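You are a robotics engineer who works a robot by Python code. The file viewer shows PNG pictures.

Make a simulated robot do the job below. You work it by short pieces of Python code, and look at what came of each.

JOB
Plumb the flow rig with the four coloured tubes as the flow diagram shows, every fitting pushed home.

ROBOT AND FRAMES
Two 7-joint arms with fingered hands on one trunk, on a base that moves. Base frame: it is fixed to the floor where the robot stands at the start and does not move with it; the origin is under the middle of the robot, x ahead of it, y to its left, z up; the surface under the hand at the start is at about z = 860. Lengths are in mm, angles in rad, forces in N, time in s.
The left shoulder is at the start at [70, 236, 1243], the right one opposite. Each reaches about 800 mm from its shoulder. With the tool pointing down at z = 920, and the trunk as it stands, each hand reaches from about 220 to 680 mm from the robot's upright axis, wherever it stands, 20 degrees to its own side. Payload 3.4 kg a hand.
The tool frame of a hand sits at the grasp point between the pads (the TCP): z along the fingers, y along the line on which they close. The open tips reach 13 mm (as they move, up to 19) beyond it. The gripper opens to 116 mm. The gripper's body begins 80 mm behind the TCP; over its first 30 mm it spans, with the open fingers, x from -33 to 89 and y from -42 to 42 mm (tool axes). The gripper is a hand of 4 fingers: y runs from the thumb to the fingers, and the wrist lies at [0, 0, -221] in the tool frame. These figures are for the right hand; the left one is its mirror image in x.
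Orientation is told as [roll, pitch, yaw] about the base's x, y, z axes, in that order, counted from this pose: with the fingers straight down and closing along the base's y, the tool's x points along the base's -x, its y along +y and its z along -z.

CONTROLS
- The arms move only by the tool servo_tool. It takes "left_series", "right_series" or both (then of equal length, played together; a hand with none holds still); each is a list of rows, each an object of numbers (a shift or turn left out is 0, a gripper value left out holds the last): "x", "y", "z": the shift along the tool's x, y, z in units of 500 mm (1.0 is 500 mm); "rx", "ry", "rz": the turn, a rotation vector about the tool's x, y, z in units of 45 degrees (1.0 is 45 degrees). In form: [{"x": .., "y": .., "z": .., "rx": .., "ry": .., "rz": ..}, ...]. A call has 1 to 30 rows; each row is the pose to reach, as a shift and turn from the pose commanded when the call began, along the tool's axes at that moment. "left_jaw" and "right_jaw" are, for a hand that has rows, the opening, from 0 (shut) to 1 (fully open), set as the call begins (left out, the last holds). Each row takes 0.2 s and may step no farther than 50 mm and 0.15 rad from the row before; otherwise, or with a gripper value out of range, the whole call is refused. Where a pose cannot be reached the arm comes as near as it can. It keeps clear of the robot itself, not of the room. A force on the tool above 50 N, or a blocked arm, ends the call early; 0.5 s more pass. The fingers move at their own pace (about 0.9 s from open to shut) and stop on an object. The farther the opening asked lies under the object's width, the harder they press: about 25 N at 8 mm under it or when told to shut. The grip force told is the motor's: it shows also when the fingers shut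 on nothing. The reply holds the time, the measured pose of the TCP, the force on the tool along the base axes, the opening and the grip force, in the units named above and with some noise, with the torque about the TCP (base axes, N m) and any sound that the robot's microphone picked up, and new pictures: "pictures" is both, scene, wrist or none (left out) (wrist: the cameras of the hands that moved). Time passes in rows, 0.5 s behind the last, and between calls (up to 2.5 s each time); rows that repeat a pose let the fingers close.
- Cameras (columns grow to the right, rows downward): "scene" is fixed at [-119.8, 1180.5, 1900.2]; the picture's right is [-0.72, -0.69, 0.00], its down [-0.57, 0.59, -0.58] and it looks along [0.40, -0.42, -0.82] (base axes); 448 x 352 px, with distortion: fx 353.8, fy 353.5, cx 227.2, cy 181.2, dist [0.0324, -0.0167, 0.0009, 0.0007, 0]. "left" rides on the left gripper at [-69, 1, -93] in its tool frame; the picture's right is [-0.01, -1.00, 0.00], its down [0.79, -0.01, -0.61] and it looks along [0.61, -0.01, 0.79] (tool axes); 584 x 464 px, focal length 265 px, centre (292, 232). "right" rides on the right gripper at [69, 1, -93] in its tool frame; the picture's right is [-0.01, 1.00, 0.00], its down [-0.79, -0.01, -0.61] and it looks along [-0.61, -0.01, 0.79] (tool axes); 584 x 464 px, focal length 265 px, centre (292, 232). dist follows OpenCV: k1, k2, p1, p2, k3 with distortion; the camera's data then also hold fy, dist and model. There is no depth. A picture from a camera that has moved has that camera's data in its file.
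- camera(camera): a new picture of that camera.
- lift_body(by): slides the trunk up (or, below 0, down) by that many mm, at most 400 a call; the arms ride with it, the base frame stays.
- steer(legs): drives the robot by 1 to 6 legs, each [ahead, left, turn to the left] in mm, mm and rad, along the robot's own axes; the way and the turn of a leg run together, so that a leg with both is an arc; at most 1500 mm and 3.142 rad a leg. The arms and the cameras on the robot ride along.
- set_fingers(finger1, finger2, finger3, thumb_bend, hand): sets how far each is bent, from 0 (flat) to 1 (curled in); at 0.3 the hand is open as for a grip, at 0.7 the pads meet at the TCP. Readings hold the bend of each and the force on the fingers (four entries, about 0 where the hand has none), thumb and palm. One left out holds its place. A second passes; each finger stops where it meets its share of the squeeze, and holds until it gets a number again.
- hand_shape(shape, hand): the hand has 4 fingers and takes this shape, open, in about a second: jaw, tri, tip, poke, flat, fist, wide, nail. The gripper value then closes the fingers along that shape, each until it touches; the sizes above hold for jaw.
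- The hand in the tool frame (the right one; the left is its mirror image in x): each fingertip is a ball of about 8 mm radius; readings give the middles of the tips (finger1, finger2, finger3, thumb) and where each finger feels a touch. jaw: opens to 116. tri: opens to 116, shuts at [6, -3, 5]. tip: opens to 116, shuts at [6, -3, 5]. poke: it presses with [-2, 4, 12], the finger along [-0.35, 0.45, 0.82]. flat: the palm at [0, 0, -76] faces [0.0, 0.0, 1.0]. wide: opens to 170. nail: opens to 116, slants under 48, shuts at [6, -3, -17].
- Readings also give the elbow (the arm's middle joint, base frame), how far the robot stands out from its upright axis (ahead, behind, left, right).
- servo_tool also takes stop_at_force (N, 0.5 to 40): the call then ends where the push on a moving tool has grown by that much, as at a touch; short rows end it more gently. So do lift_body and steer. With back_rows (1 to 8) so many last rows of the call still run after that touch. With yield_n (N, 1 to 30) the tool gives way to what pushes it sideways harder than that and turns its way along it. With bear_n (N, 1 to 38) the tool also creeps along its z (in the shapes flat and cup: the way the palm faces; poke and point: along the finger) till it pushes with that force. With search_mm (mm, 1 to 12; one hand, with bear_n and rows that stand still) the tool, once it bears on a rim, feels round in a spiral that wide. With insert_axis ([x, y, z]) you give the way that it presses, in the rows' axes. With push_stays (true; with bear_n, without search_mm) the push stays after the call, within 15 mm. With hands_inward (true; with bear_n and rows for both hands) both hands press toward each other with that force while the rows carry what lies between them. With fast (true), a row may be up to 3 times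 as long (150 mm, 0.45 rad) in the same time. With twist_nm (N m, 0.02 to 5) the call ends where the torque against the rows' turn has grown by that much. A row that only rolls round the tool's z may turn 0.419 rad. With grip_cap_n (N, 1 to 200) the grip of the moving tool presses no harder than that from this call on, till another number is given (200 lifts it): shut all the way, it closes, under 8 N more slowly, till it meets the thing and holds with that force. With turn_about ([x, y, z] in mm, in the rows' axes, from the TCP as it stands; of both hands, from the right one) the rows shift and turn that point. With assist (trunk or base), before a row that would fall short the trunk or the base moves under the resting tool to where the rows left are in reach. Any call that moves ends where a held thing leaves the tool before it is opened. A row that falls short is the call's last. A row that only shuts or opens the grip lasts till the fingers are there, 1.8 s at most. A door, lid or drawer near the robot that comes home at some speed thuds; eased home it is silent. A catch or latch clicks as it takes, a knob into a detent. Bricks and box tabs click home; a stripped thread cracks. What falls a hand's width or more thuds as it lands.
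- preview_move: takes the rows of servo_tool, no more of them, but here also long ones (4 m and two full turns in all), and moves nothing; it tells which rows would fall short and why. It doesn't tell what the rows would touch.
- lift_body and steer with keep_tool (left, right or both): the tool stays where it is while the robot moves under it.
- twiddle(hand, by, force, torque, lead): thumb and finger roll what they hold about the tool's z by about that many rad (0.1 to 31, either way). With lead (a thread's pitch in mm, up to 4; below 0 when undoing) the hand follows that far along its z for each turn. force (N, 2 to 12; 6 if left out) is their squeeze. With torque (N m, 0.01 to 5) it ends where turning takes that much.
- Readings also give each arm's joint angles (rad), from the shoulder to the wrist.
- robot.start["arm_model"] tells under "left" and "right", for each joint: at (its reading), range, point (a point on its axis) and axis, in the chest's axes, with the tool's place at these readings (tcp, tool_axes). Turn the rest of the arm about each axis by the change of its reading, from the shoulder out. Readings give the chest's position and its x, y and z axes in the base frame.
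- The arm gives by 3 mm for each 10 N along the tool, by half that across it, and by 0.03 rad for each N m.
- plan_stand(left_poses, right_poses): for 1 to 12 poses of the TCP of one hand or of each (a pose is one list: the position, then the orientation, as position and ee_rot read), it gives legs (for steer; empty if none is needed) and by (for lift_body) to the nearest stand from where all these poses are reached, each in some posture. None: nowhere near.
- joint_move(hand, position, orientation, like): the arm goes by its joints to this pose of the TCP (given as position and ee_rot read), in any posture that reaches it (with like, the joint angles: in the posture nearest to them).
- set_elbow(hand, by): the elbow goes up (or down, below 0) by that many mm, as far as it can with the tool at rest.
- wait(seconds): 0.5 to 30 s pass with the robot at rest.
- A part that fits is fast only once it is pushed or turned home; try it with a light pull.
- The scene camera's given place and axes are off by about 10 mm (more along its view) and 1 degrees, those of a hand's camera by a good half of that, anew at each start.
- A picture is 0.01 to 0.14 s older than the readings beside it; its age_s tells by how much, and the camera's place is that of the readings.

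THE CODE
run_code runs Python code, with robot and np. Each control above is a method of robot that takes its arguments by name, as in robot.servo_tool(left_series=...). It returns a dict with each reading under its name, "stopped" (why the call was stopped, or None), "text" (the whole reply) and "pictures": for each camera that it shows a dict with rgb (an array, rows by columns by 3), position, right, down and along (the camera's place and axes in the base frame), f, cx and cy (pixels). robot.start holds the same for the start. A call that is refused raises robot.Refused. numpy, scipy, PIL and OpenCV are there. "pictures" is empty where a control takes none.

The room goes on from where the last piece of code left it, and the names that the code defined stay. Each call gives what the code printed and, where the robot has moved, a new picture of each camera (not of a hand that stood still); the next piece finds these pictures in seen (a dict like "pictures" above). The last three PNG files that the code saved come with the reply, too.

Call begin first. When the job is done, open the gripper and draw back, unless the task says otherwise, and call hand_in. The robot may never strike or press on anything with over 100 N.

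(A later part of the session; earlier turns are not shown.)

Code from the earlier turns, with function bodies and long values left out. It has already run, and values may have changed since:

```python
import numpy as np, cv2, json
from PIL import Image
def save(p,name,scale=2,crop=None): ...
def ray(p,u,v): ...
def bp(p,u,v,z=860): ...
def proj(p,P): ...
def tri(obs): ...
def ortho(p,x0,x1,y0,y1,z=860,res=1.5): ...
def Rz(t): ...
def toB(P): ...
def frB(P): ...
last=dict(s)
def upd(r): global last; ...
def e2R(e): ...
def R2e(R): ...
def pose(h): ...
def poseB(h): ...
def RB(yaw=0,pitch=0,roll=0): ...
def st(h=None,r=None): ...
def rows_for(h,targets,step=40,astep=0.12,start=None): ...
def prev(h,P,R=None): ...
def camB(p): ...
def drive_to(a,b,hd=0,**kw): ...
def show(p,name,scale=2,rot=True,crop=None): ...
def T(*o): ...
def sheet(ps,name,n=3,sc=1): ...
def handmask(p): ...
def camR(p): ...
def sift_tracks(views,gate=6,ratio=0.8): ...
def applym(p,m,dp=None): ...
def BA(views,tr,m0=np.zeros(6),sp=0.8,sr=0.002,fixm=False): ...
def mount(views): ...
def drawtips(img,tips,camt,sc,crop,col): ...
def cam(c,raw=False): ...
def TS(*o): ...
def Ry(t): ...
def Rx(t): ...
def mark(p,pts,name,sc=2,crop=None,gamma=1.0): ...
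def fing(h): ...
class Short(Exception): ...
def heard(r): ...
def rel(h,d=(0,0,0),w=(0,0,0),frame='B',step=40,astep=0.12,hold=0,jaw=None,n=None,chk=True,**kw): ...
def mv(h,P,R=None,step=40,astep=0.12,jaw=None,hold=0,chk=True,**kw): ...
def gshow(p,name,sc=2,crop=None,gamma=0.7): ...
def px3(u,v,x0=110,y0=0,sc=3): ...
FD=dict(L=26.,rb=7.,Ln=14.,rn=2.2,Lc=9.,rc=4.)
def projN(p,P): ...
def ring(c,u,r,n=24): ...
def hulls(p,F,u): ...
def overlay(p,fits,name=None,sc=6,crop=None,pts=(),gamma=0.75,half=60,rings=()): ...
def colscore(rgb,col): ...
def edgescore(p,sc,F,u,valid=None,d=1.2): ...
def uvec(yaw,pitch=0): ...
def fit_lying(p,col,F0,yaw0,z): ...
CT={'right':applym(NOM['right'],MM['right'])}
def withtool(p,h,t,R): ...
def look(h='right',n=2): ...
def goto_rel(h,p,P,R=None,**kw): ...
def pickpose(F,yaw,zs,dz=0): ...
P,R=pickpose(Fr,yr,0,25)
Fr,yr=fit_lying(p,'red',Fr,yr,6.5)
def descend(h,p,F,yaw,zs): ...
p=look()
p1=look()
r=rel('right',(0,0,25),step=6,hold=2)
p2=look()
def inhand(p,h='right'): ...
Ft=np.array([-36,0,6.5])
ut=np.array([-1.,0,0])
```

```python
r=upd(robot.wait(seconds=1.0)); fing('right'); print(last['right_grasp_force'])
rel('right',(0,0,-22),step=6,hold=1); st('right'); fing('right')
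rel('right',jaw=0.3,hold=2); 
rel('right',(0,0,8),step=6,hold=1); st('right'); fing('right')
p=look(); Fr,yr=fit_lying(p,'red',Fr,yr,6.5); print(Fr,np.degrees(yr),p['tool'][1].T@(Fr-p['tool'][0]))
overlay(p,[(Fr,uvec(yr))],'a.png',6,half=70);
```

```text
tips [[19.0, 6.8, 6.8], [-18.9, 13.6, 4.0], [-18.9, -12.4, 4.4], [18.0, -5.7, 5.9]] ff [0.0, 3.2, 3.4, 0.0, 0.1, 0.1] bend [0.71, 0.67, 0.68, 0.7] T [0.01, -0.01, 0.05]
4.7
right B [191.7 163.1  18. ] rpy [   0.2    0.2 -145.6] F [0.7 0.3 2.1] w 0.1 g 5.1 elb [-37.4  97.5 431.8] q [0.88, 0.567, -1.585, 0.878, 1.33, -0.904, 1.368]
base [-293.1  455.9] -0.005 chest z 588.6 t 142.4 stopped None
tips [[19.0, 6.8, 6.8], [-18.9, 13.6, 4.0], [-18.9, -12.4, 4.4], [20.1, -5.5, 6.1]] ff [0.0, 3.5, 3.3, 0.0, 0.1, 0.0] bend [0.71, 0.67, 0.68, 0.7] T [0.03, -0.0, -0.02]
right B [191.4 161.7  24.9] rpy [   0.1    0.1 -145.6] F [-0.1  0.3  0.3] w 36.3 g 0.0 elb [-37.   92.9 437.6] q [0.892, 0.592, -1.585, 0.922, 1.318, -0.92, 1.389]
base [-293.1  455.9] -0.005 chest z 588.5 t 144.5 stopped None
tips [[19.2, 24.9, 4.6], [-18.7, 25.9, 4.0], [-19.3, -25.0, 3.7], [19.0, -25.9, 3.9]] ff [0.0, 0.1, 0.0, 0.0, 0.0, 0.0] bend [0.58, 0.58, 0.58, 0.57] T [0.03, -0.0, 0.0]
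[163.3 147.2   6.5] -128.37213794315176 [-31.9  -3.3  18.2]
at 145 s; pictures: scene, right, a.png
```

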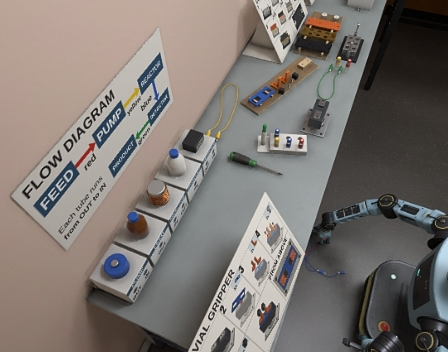

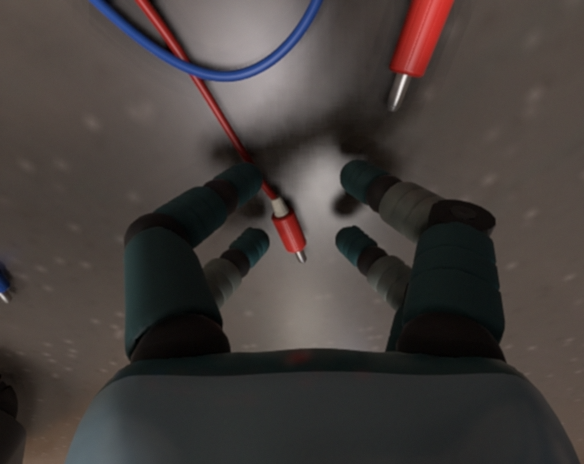

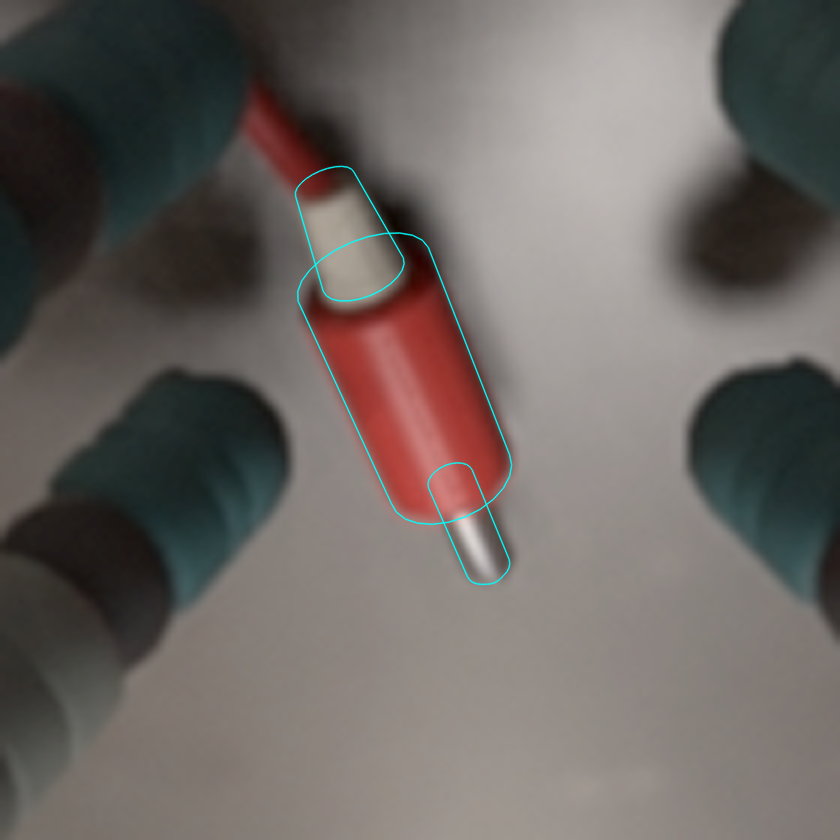

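```python
def setf(h,**kw):
    r=upd(robot.set_fingers(hand=h,**kw)); heard(r)
    if r['stopped']: print('STOPPED',r['stopped'])
    return r
P,R=pickpose(Fr,yr,0,12); goto_rel('right',p,P,R,step=8,hold=1)
r=setf('right',finger1=0.55,thumb_bend=0.55,finger2=0.62,finger3=0.62); fing('right')
p=look(); Fr,yr=fit_lying(p,'red',Fr,yr,6.5); print(Fr,np.degrees(yr),p['tool'][1].T@(Fr-p['tool'][0]))
P,R=pickpose(Fr,yr,0,5); goto_rel('right',p,P,R,step=8,hold=1)
r=rel('right',(0,0,9),frame='T',step=0.7,stop_at_force=4.0,chk=False); st('right'); fing('right'); print(r.get('right_touch'))
p1=look()
overlay(inhand(p1),[(Ft,ut)],'a.png',6,crop=(240,160,370,300));
```

```text
tips [[18.7, 31.0, 4.7], [-18.9, 20.8, 4.0], [-19.0, -19.2, 3.8], [19.5, -30.6, 3.7]] ff [0.0, 0.1, 0.0, 0.1, 0.1, 0.1] bend [0.55, 0.62, 0.62, 0.55] T [-0.01, -0.01, -0.03]
[163.1 147.3   6.5] -127.71359681876874 [-37.    0.4  19.2]
STOPPED stopped in row 10 (right hand): the force on the tool changed by as much as was asked; the commanded pose now lies on the row's line, as far along as the tool got
right B [186.  175.8  15.2] rpy [  -0.1   -0.2 -127.6] F [-0.4  0.1  4.2] w 45.5 g 2.0 elb [-37.5 100.9 428.1] q [0.873, 0.559, -1.593, 0.906, 1.3, -0.906, 1.105]
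base [-293.1  455.9] -0.005 chest z 588.5 t 149.7 stopped stopped in row 10 (right hand): the force on the tool changed by as much as was asked; the commanded pose now lies on the row's line, as far along as the tool got
tips [[19.1, 31.8, 4.5], [-18.7, 19.2, 5.2], [-18.9, -20.2, 4.9], [19.5, -30.6, 3.7]] ff [0.0, 2.0, 1.2, 0.0, 0.0, 0.0] bend [0.54, 0.62, 0.62, 0.55] T [-0.04, 0.07, 0.01]
[None, [-16.7, 20.8, 14.0], [-16.5, -21.0, 14.1], None]
at 150 s; pictures: scene, right, a.png
```

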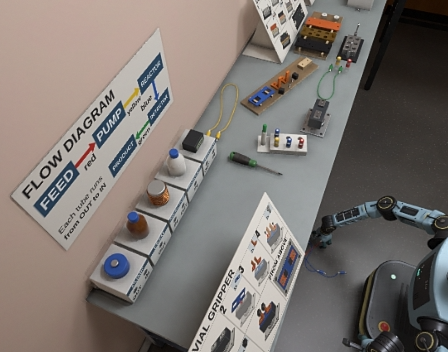

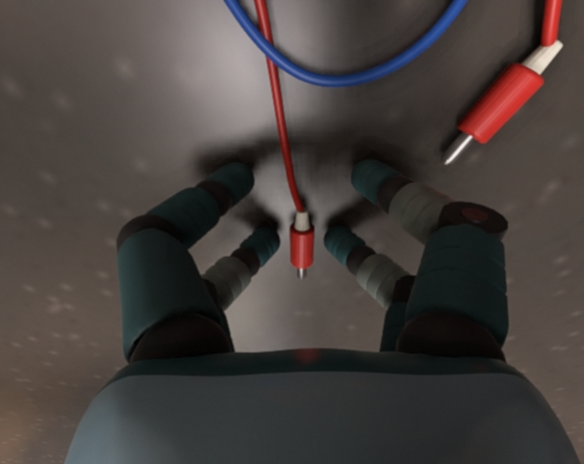

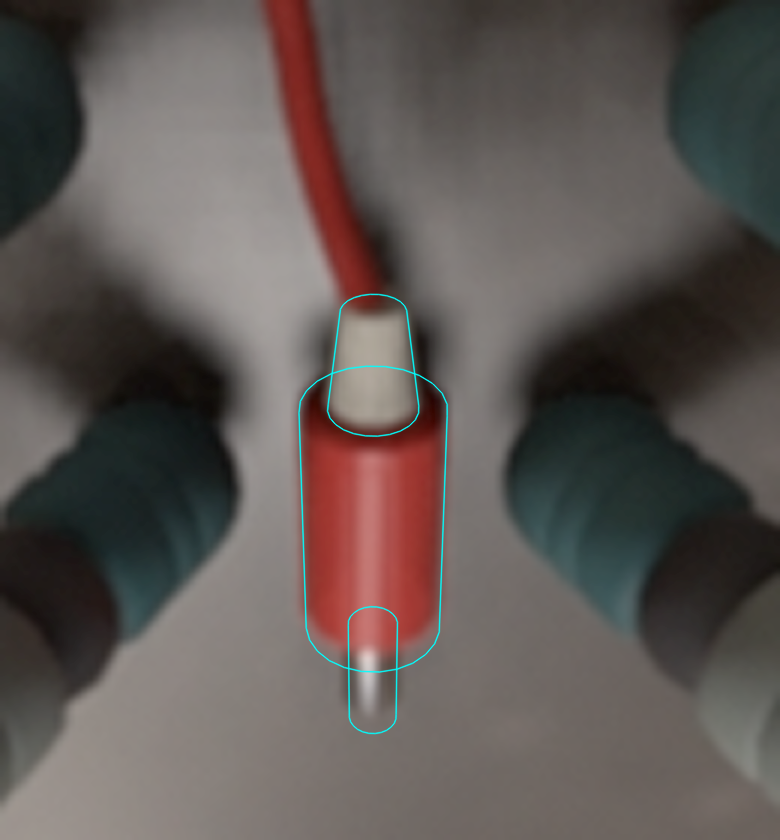

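```python
r=setf('right',finger2=0.8,finger3=0.8); st('right'); fing('right'); print(r.get('right_touch'))
r=upd(robot.wait(seconds=1.0)); fing('right'); print(r.get('right_touch'), r['right_grasp_force'])
p1=look()
r=rel('right',(0,0,20),step=6,hold=2); st('right'); fing('right'); print(r.get('right_touch'))
p2=look()
Image.fromarray(np.hstack([overlay(inhand(q),[(Ft,ut)],None,6,crop=(240,160,370,300)) for q in (p1,p2)])).save('a.png')
```

```text
right B [186.  176.   13.6] rpy [   0.1   -0.1 -127.6] F [0.3 0.5 1.8] w 44.6 g 4.5 elb [-37.5 100.9 428.1] q [0.873, 0.559, -1.593, 0.906, 1.3, -0.902, 1.105]
base [-293.1  455.9] -0.005 chest z 588.5 t 150.6 stopped None
tips [[19.0, 30.4, 4.8], [-19.1, 12.6, 4.6], [-18.9, -12.3, 3.0], [19.5, -30.6, 3.7]] ff [2.4, 4.0, 3.6, 0.0, 0.0, 0.1] bend [0.55, 0.67, 0.68, 0.55] T [-0.0, -0.12, -0.04]
[[19.7, 33.0, 13.6], [-18.3, 7.7, 4.9], [-18.6, -7.3, 4.6], None]
tips [[18.4, 29.5, 4.8], [-19.1, 12.6, 4.6], [-18.9, -12.3, 3.0], [19.5, -30.6, 3.7]] ff [3.1, 3.9, 3.7, 0.0, 0.0, 0.1] bend [0.55, 0.67, 0.68, 0.55] T [-0.03, -0.11, -0.01]
[[19.4, 32.6, 13.6], [-18.1, 6.8, 4.9], [-18.8, -5.7, 5.0], None] 5.4
right B [185.1 175.   32.8] rpy [  -0.1   -0.1 -127.7] F [-0.3  0.6 -0.6] w 44.2 g 3.6 elb [-40.3  82.9 438.9] q [0.901, 0.627, -1.592, 1.03, 1.274, -0.948, 1.162]
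base [-293.1  455.9] -0.005 chest z 588.5 t 152.9 stopped None
tips [[19.1, 28.6, 3.8], [-19.1, 12.6, 4.6], [-18.9, -12.3, 3.0], [19.5, -30.6, 3.7]] ff [0.0, 3.9, 3.6, 0.0, 0.0, 0.0] bend [0.55, 0.67, 0.68, 0.55] T [-0.03, 0.04, 0.02]
[None, [-18.9, 7.7, 5.6], [-19.1, -6.2, 5.2], None]
at 153 s; pictures: scene, right, a.png
```

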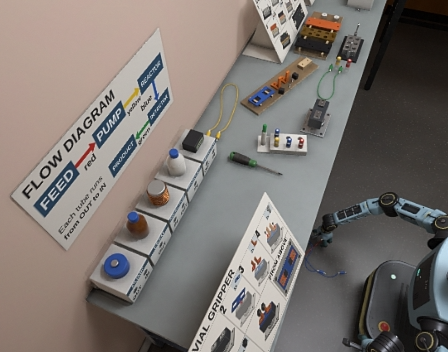

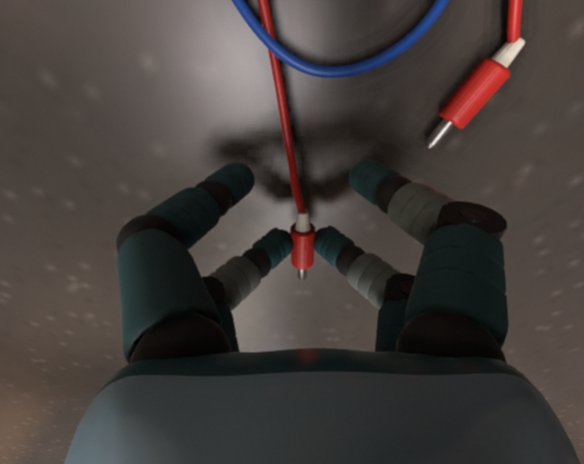

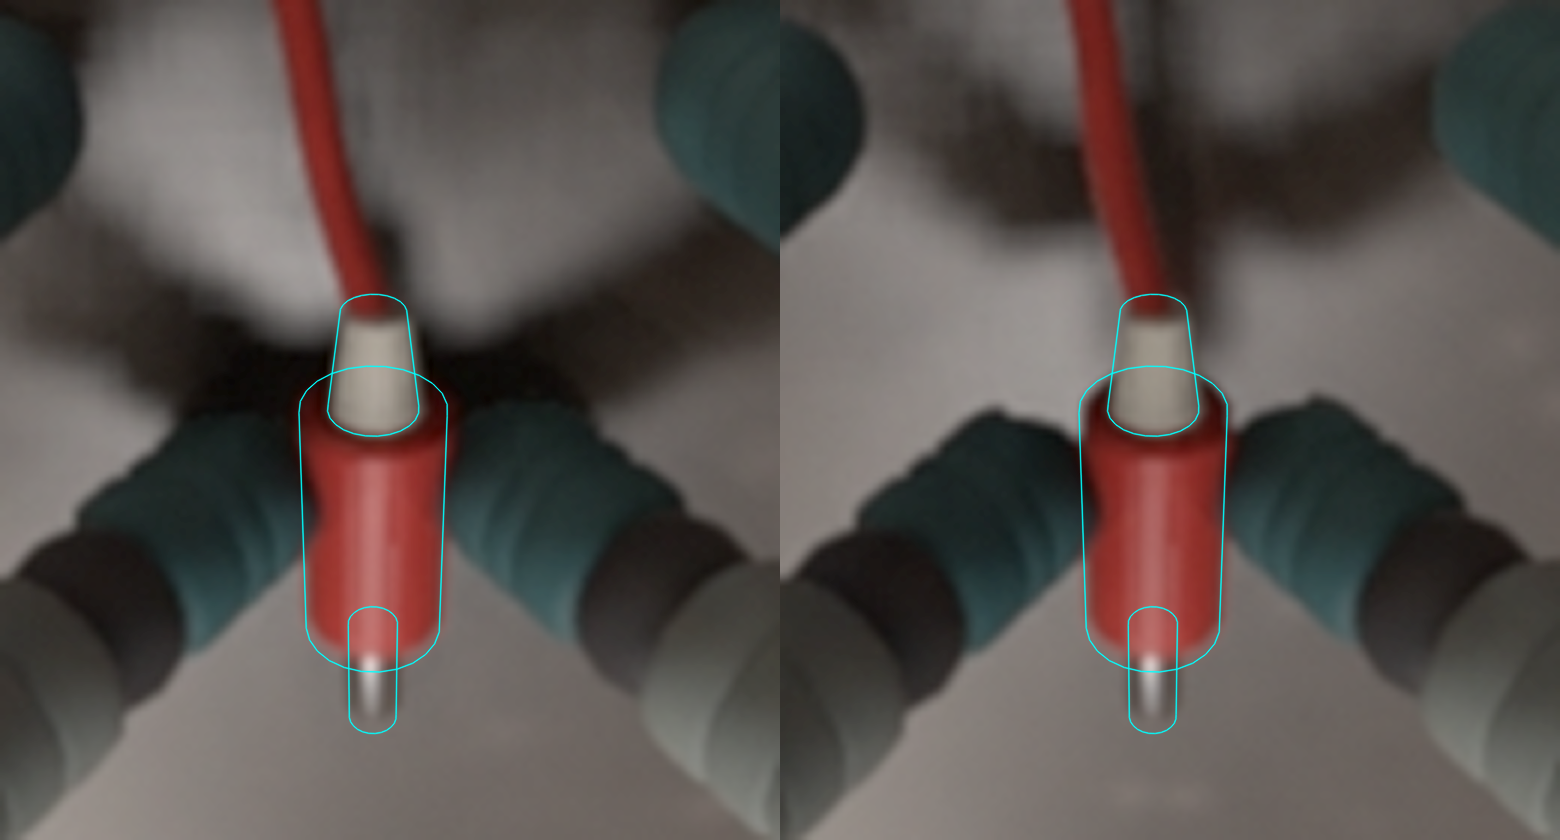

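```python
rel('right',(0,0,-12),step=6)
r=setf('right',finger2=1.0,finger3=1.0); fing('right'); print(r.get('right_touch'), r['right_grasp_force'])
r=upd(robot.wait(seconds=1.0)); fing('right'); print(r.get('right_touch'), r['right_grasp_force'])
p1=look()
r=setf('right',finger2=1.0,finger3=1.0); fing('right'); print(r.get('right_touch'), r['right_grasp_force'])
p2=look()
Image.fromarray(np.hstack([overlay(inhand(q),[(Ft,ut)],None,6,crop=(240,160,370,300)) for q in (p1,p2)])).save('a.png')
```

```text
tips [[19.1, 28.6, 3.8], [-19.1, 12.6, 4.6], [-18.9, -12.3, 3.0], [19.5, -30.6, 3.7]] ff [0.0, 7.1, 6.7, 0.0, 0.0, 0.0] bend [0.55, 0.67, 0.68, 0.55] T [0.0, 0.01, 0.03]
[None, [-18.6, 7.1, 4.6], [-19.4, -6.1, 4.6], None] 6.9
tips [[19.1, 28.6, 3.8], [-19.1, 12.6, 4.6], [-18.9, -12.3, 3.0], [19.5, -30.6, 3.7]] ff [0.0, 7.1, 6.7, 0.0, 0.0, 0.0] bend [0.55, 0.67, 0.68, 0.55] T [-0.0, 0.02, -0.01]
[None, [-19.2, 6.3, 5.2], [-18.8, -5.8, 5.5], None] 6.8
tips [[19.1, 28.6, 3.8], [-19.1, 12.6, 4.6], [-18.9, -10.4, 3.8], [19.5, -30.6, 3.7]] ff [0.0, 7.6, 7.0, 0.0, 0.0, 0.0] bend [0.55, 0.67, 0.68, 0.55] T [0.04, 0.01, -0.01]
[None, [-19.1, 7.3, 4.8], [-18.4, -6.4, 4.8], None] 7.1
at 157 s; pictures: scene, right, a.png
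```

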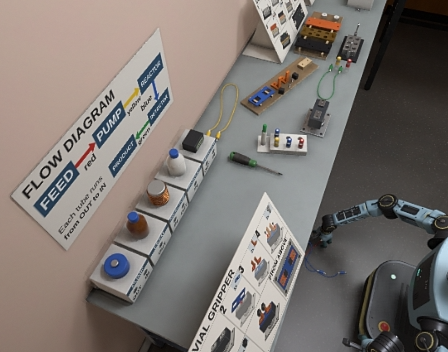

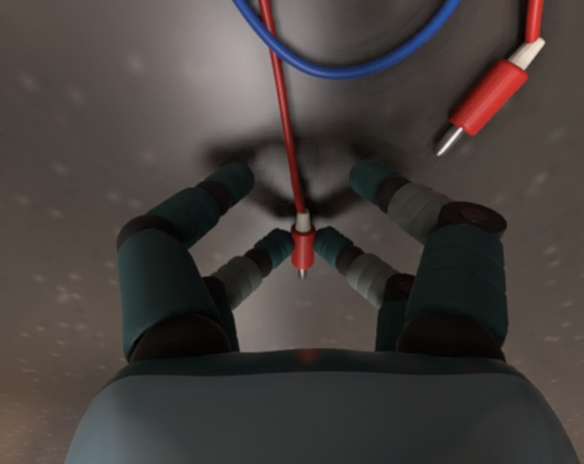

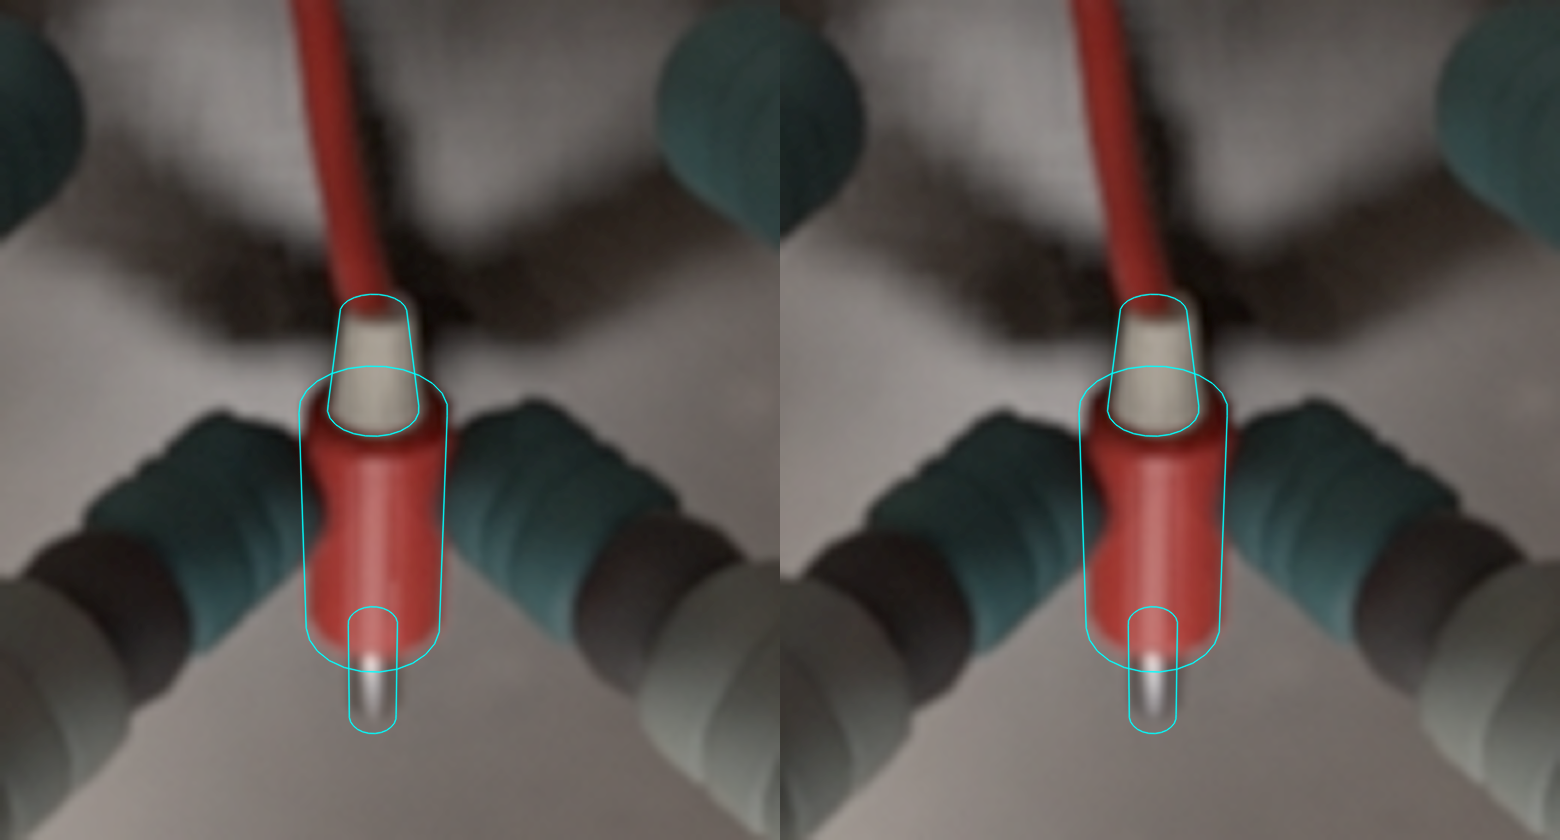

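```python
mv('right',[200,150,120],step=12); a1=look()
mv('right',[215,170,260],step=14); a2=look(); st('right'); fing('right')
sheet([a1,a2],'a.png',2,1.5)
show(cam('scene'),'b.png',6,False,(280,170,420,310))
```

```text
right B [215.6 168.2 258.2] rpy [  -0.1   -0.1 -127.6] F [-0.6  0.1  0.1] w 44.2 g 6.9 elb [-46.   19.7 530.5] q [1.262, 0.92, -1.468, 1.529, 1.388, -1.421, 1.269]
base [-293.1  455.9] -0.005 chest z 586.8 t 161.7 stopped None
tips [[19.1, 28.6, 3.8], [-19.1, 12.6, 4.6], [-18.9, -10.4, 3.8], [19.5, -30.6, 3.7]] ff [0.0, 7.1, 7.1, 0.0, 0.1, 0.0] bend [0.55, 0.67, 0.69, 0.55] T [0.02, -0.01, 0.01]
at 162 s; pictures: scene, right, a.png, b.png
```

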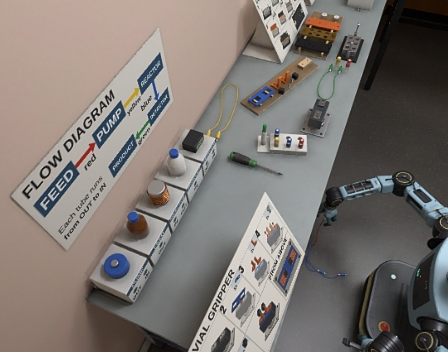

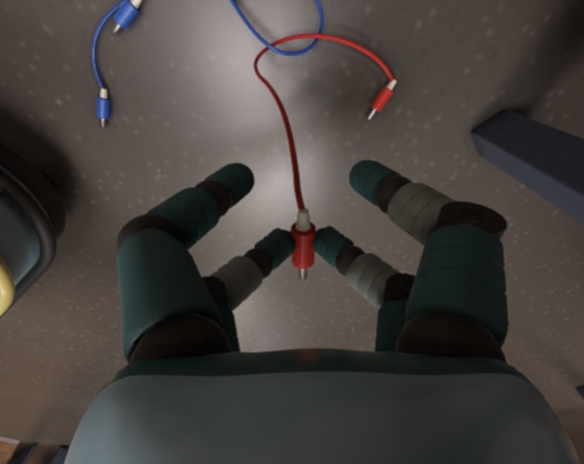

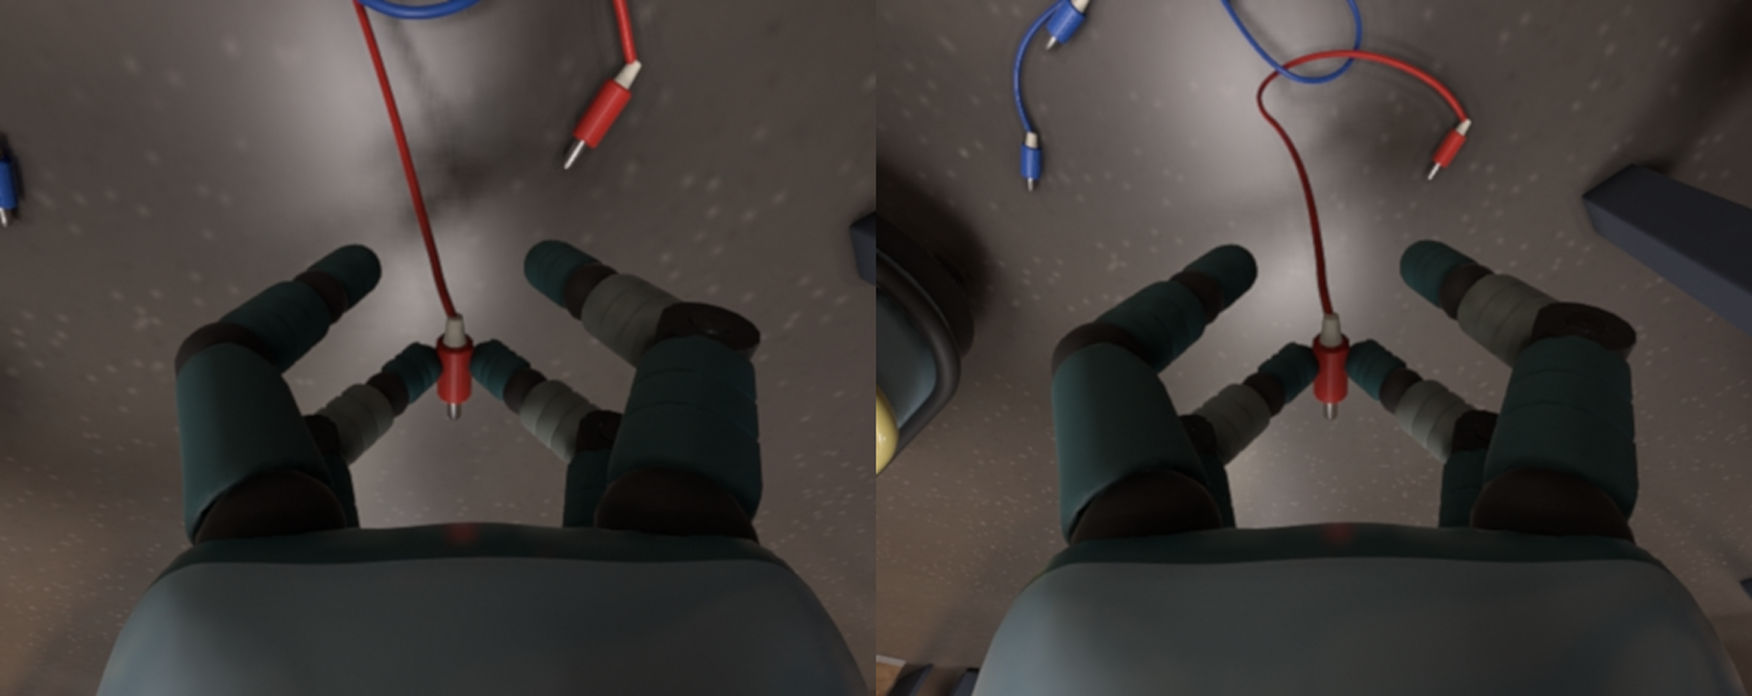

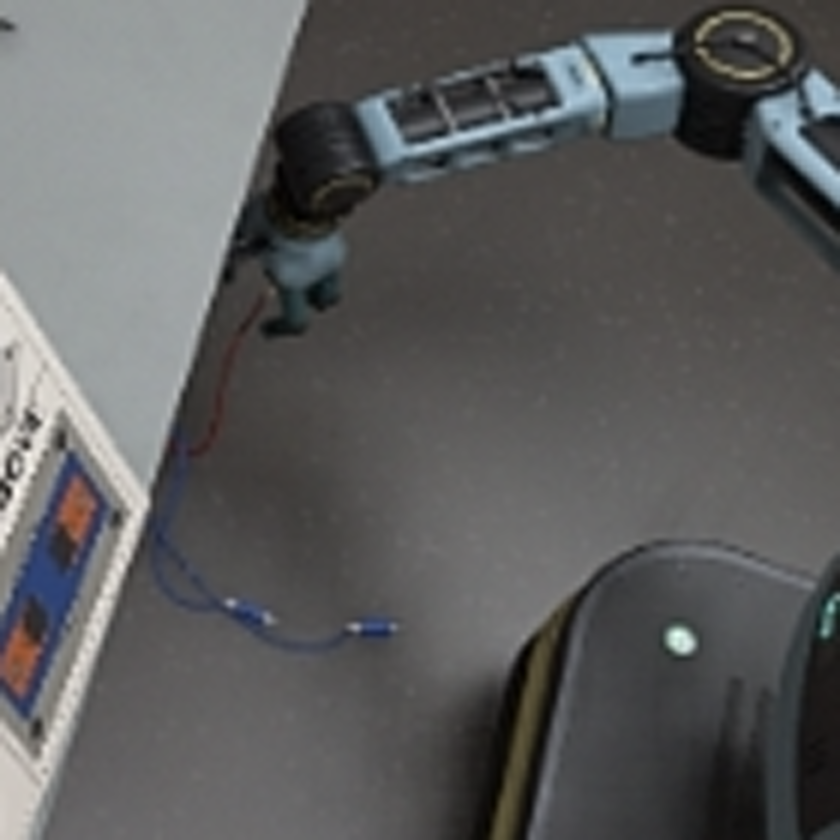

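```python
mv('right',[110,170,380],step=14); a1=look()
r=upd(robot.lift_body(by=130)); heard(r); a2=look(); st('right'); fing('right')
sheet([a1,a2],'a.png',2,1.5)
show(cam('scene'),'b.png',6,False,(280,170,420,310))
```

```text
right B [109.5 171.8 508. ] rpy [  -0.1   -0.1 -127.6] F [ 0.3 -0.6  0.1] w 44.2 g 6.8 elb [-117.3  -33.2  705.5] q [1.414, 1.262, -1.354, 2.094, 1.562, -1.653, 1.484]
base [-293.1  455.9] -0.005 chest z 716.5 t 167.6 stopped None
tips [[19.1, 28.6, 3.8], [-19.1, 12.6, 4.6], [-18.9, -10.4, 3.8], [19.5, -30.6, 3.7]] ff [0.0, 6.8, 6.9, 0.0, 0.1, 0.1] bend [0.55, 0.67, 0.69, 0.55] T [0.02, -0.02, -0.02]
at 170 s; pictures: scene, right, left, a.png, b.png
```

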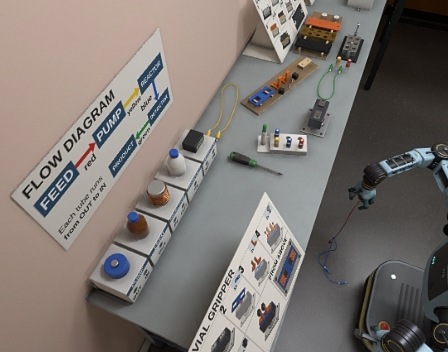

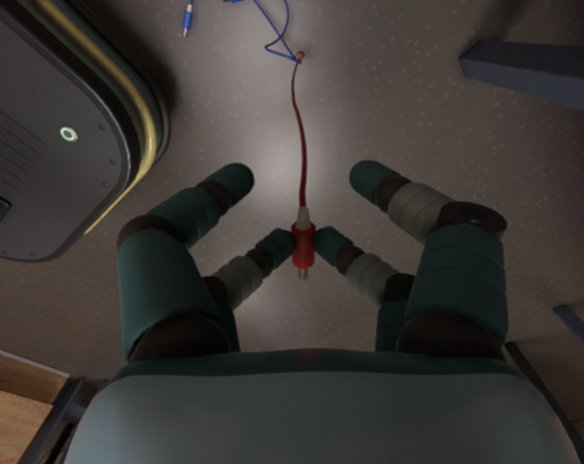

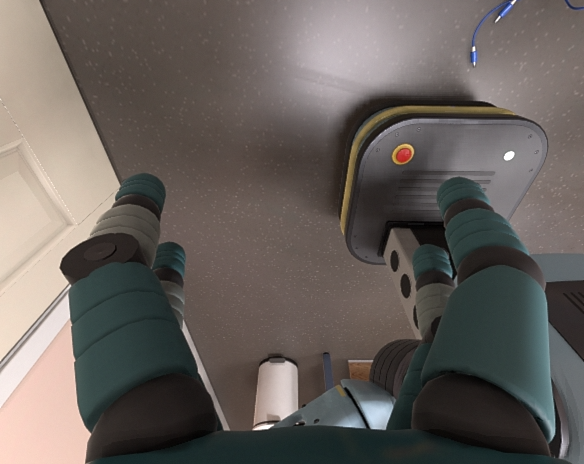

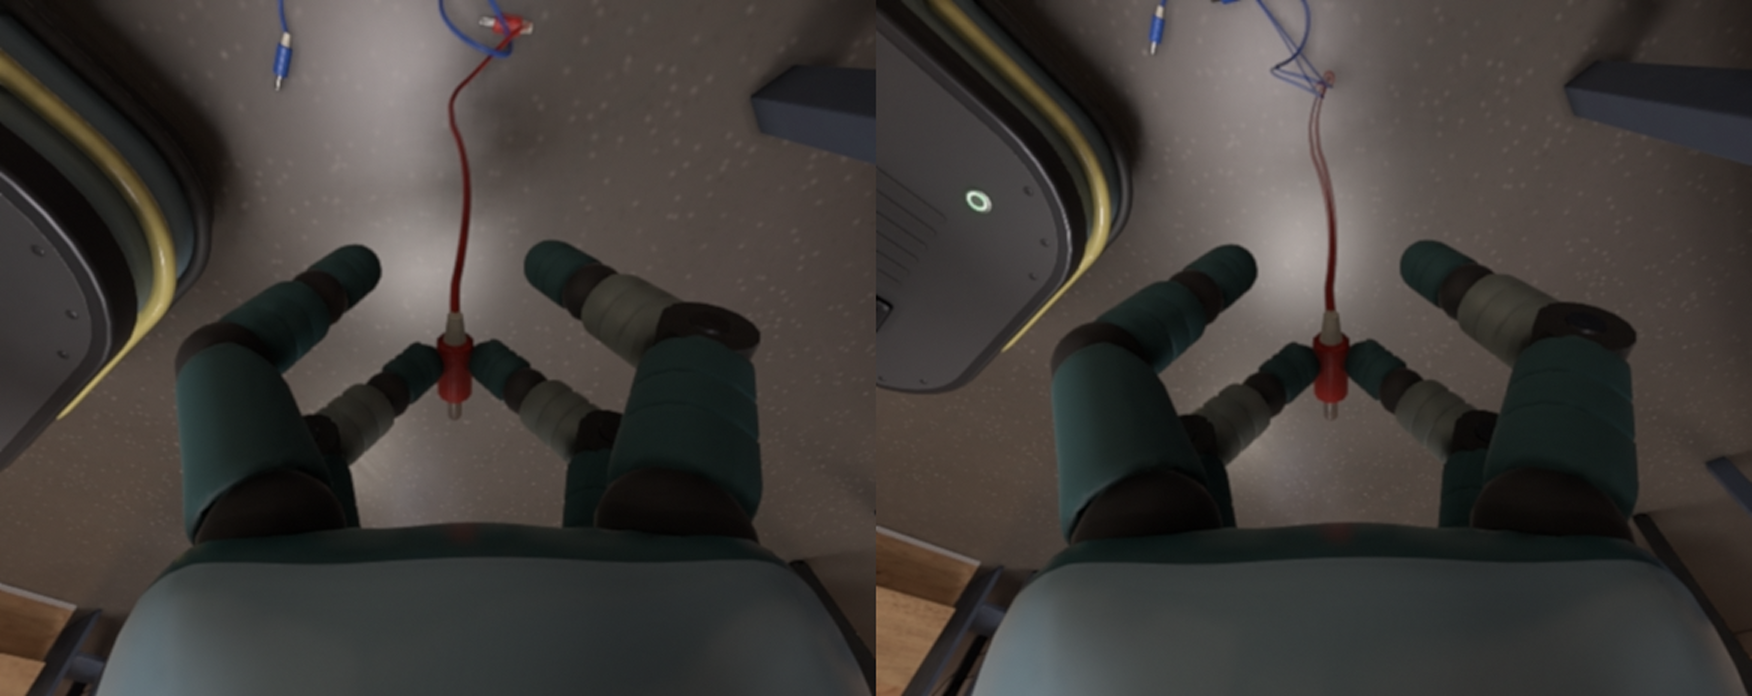

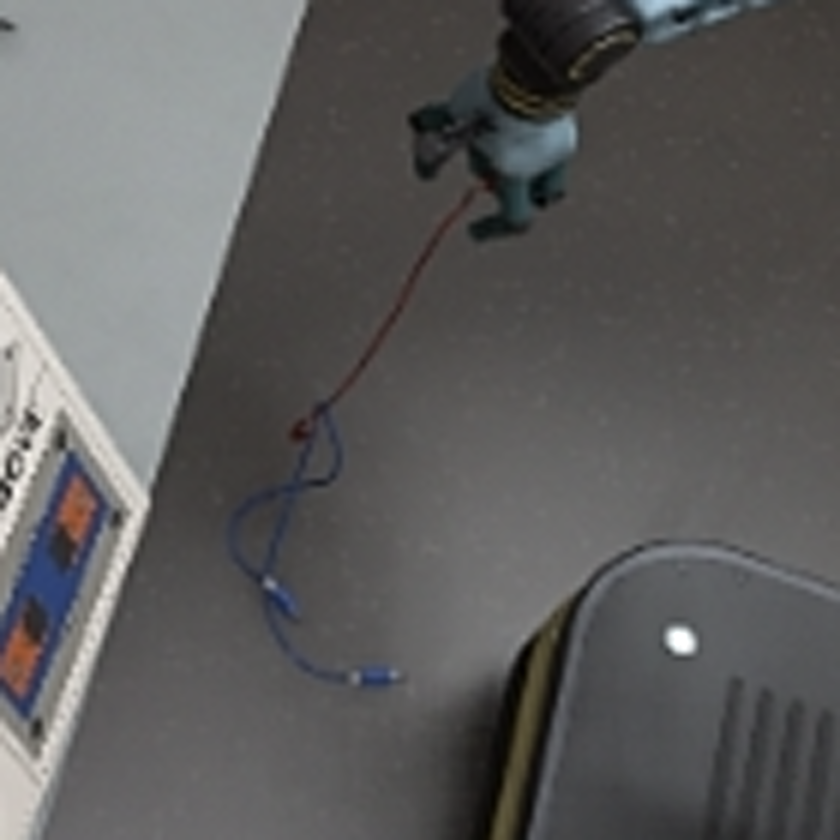

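```python
r=upd(robot.wait(seconds=2)); heard(r)
a1=look(n=1); gshow(a1,'a.png',6,(220,0,360,140))
show(cam('scene'),'b.png',6,False,(280,170,420,310))
gshow(cam('left'),'c.png',4,(400,0,584,140))
```

```text
at 172 s; pictures: scene, a.png, b.png, c.png
```

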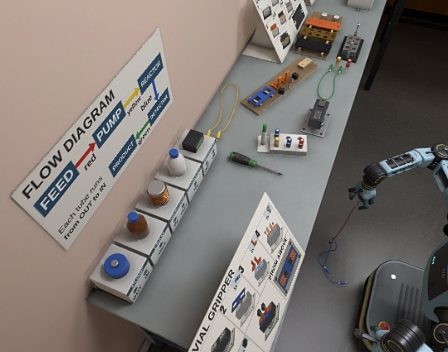

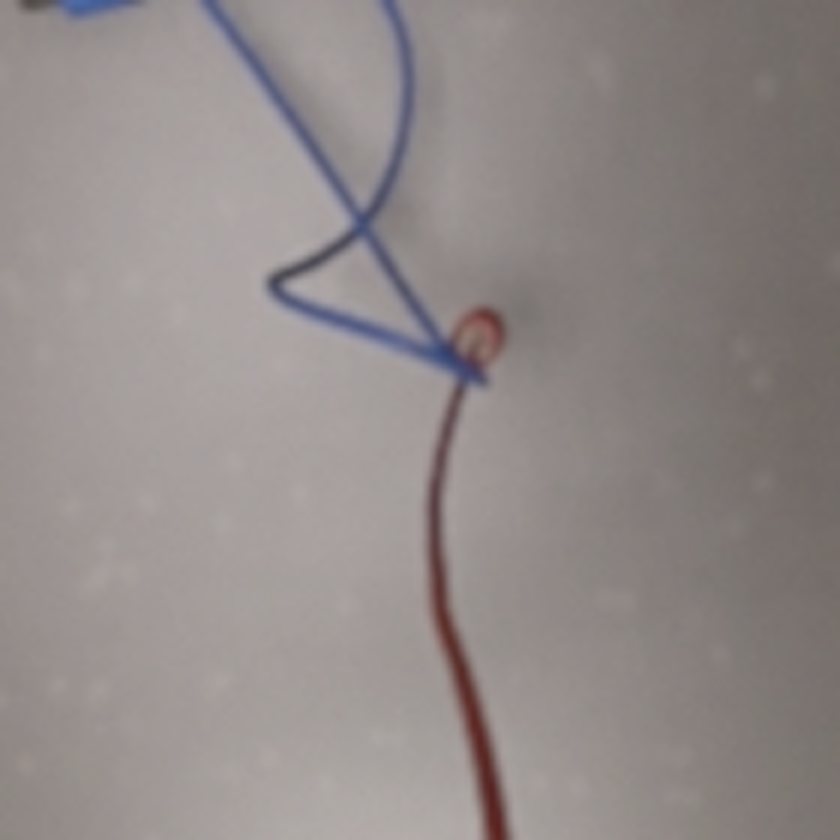

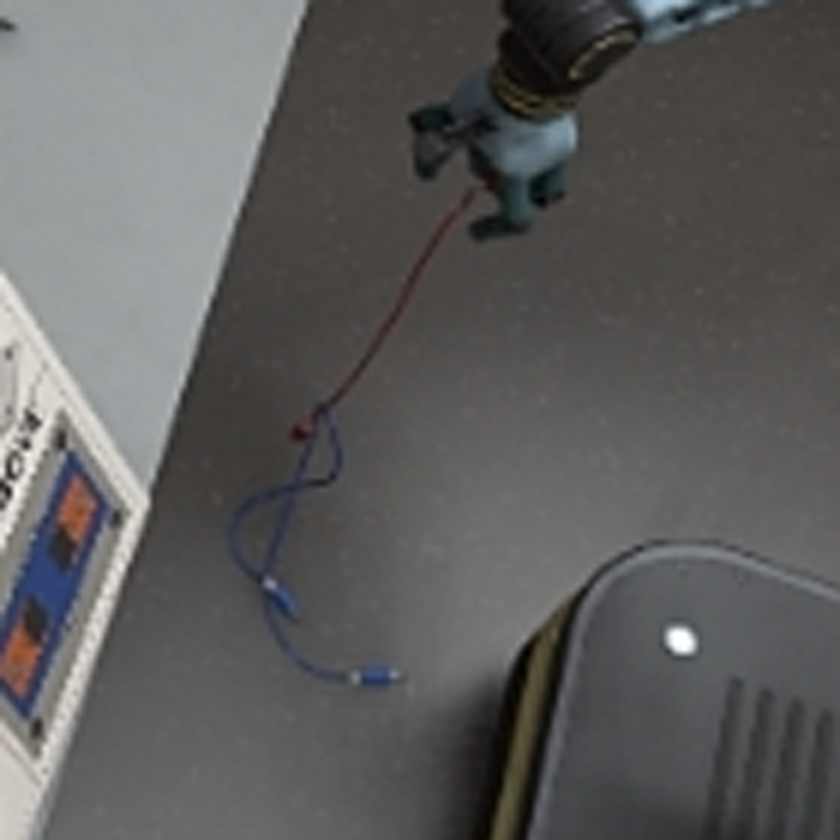

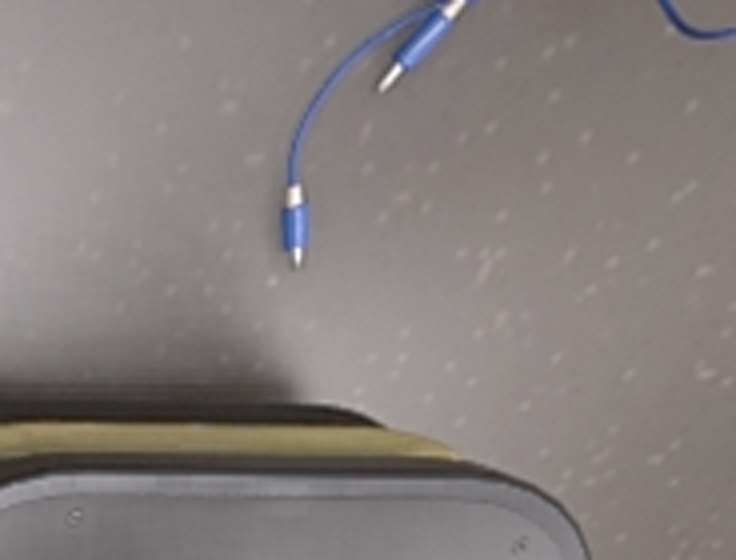

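```python
rel('right',(0,-15,50),step=6)
r=upd(robot.lift_body(by=70)); heard(r)
r=upd(robot.wait(seconds=1.5)); heard(r)
a1=look(n=1); gshow(a1,'a.png',6,(220,0,360,140))
show(cam('scene'),'b.png',6,False,(280,170,420,310))
```

```text
at 179 s; pictures: scene, right, left, a.png, b.png
```

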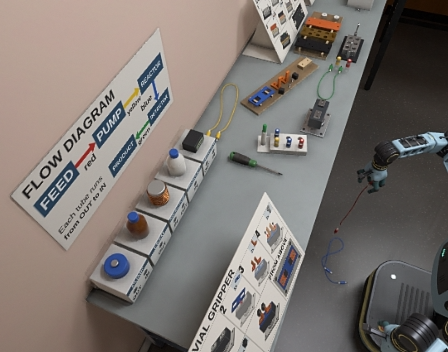

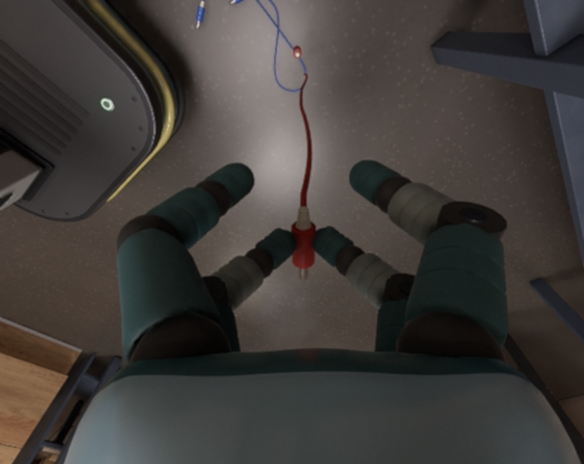

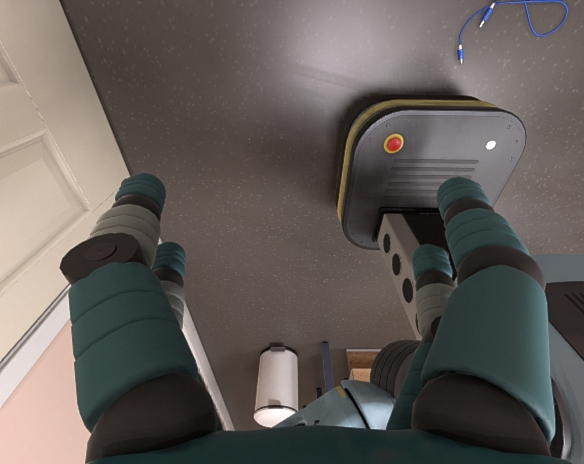

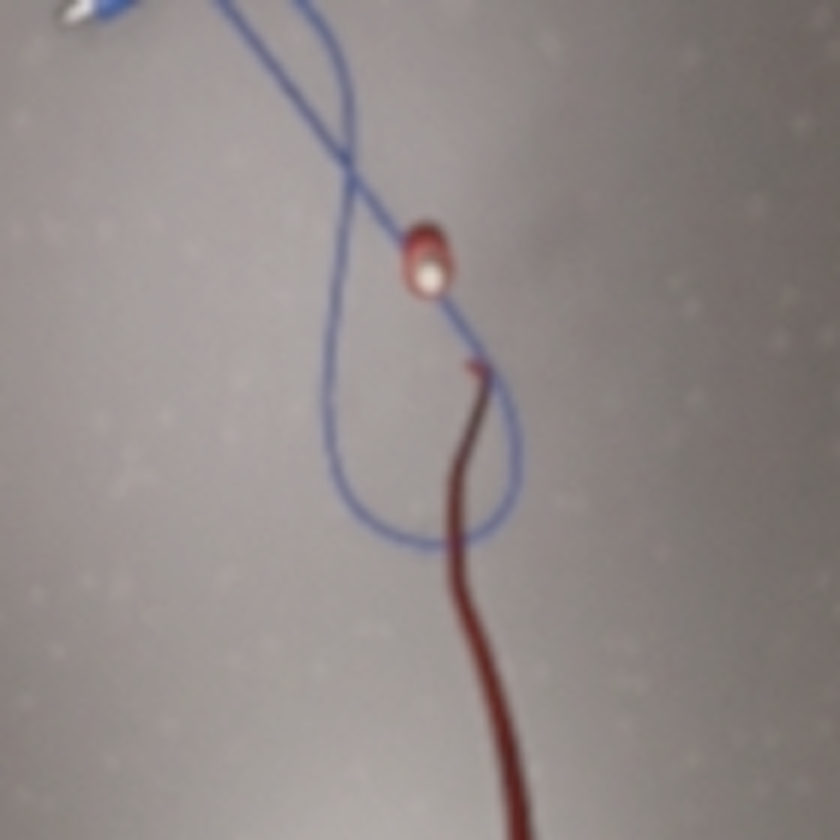

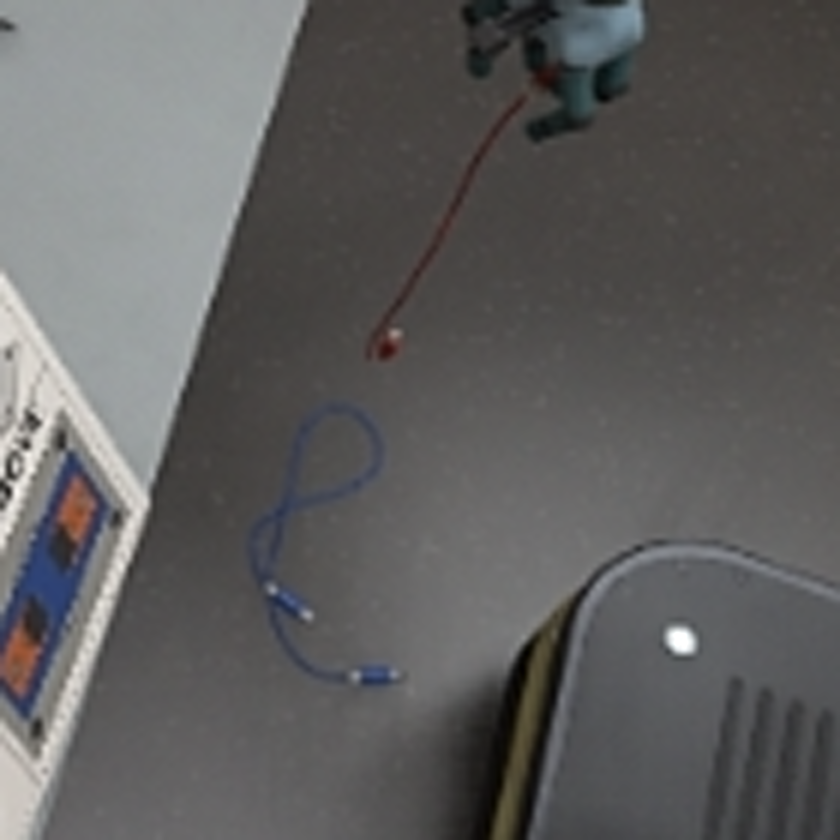

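```python
ims_=[];ims2=[]
for i in range(4):
    r=upd(robot.wait(seconds=0.7)); heard(r)
    a1=look(n=1); ims_.append(mark(a1,[],None,4,(250,10,360,130),0.7))
    ims2.append(mark(cam('scene'),[],None,6,(310,170,383,250),0.7))
Image.fromarray(np.hstack(ims_)).save('a.png'); Image.fromarray(np.hstack(ims2)).save('b.png')
```

```text
at 191 s; pictures: scene, a.png, b.png
```

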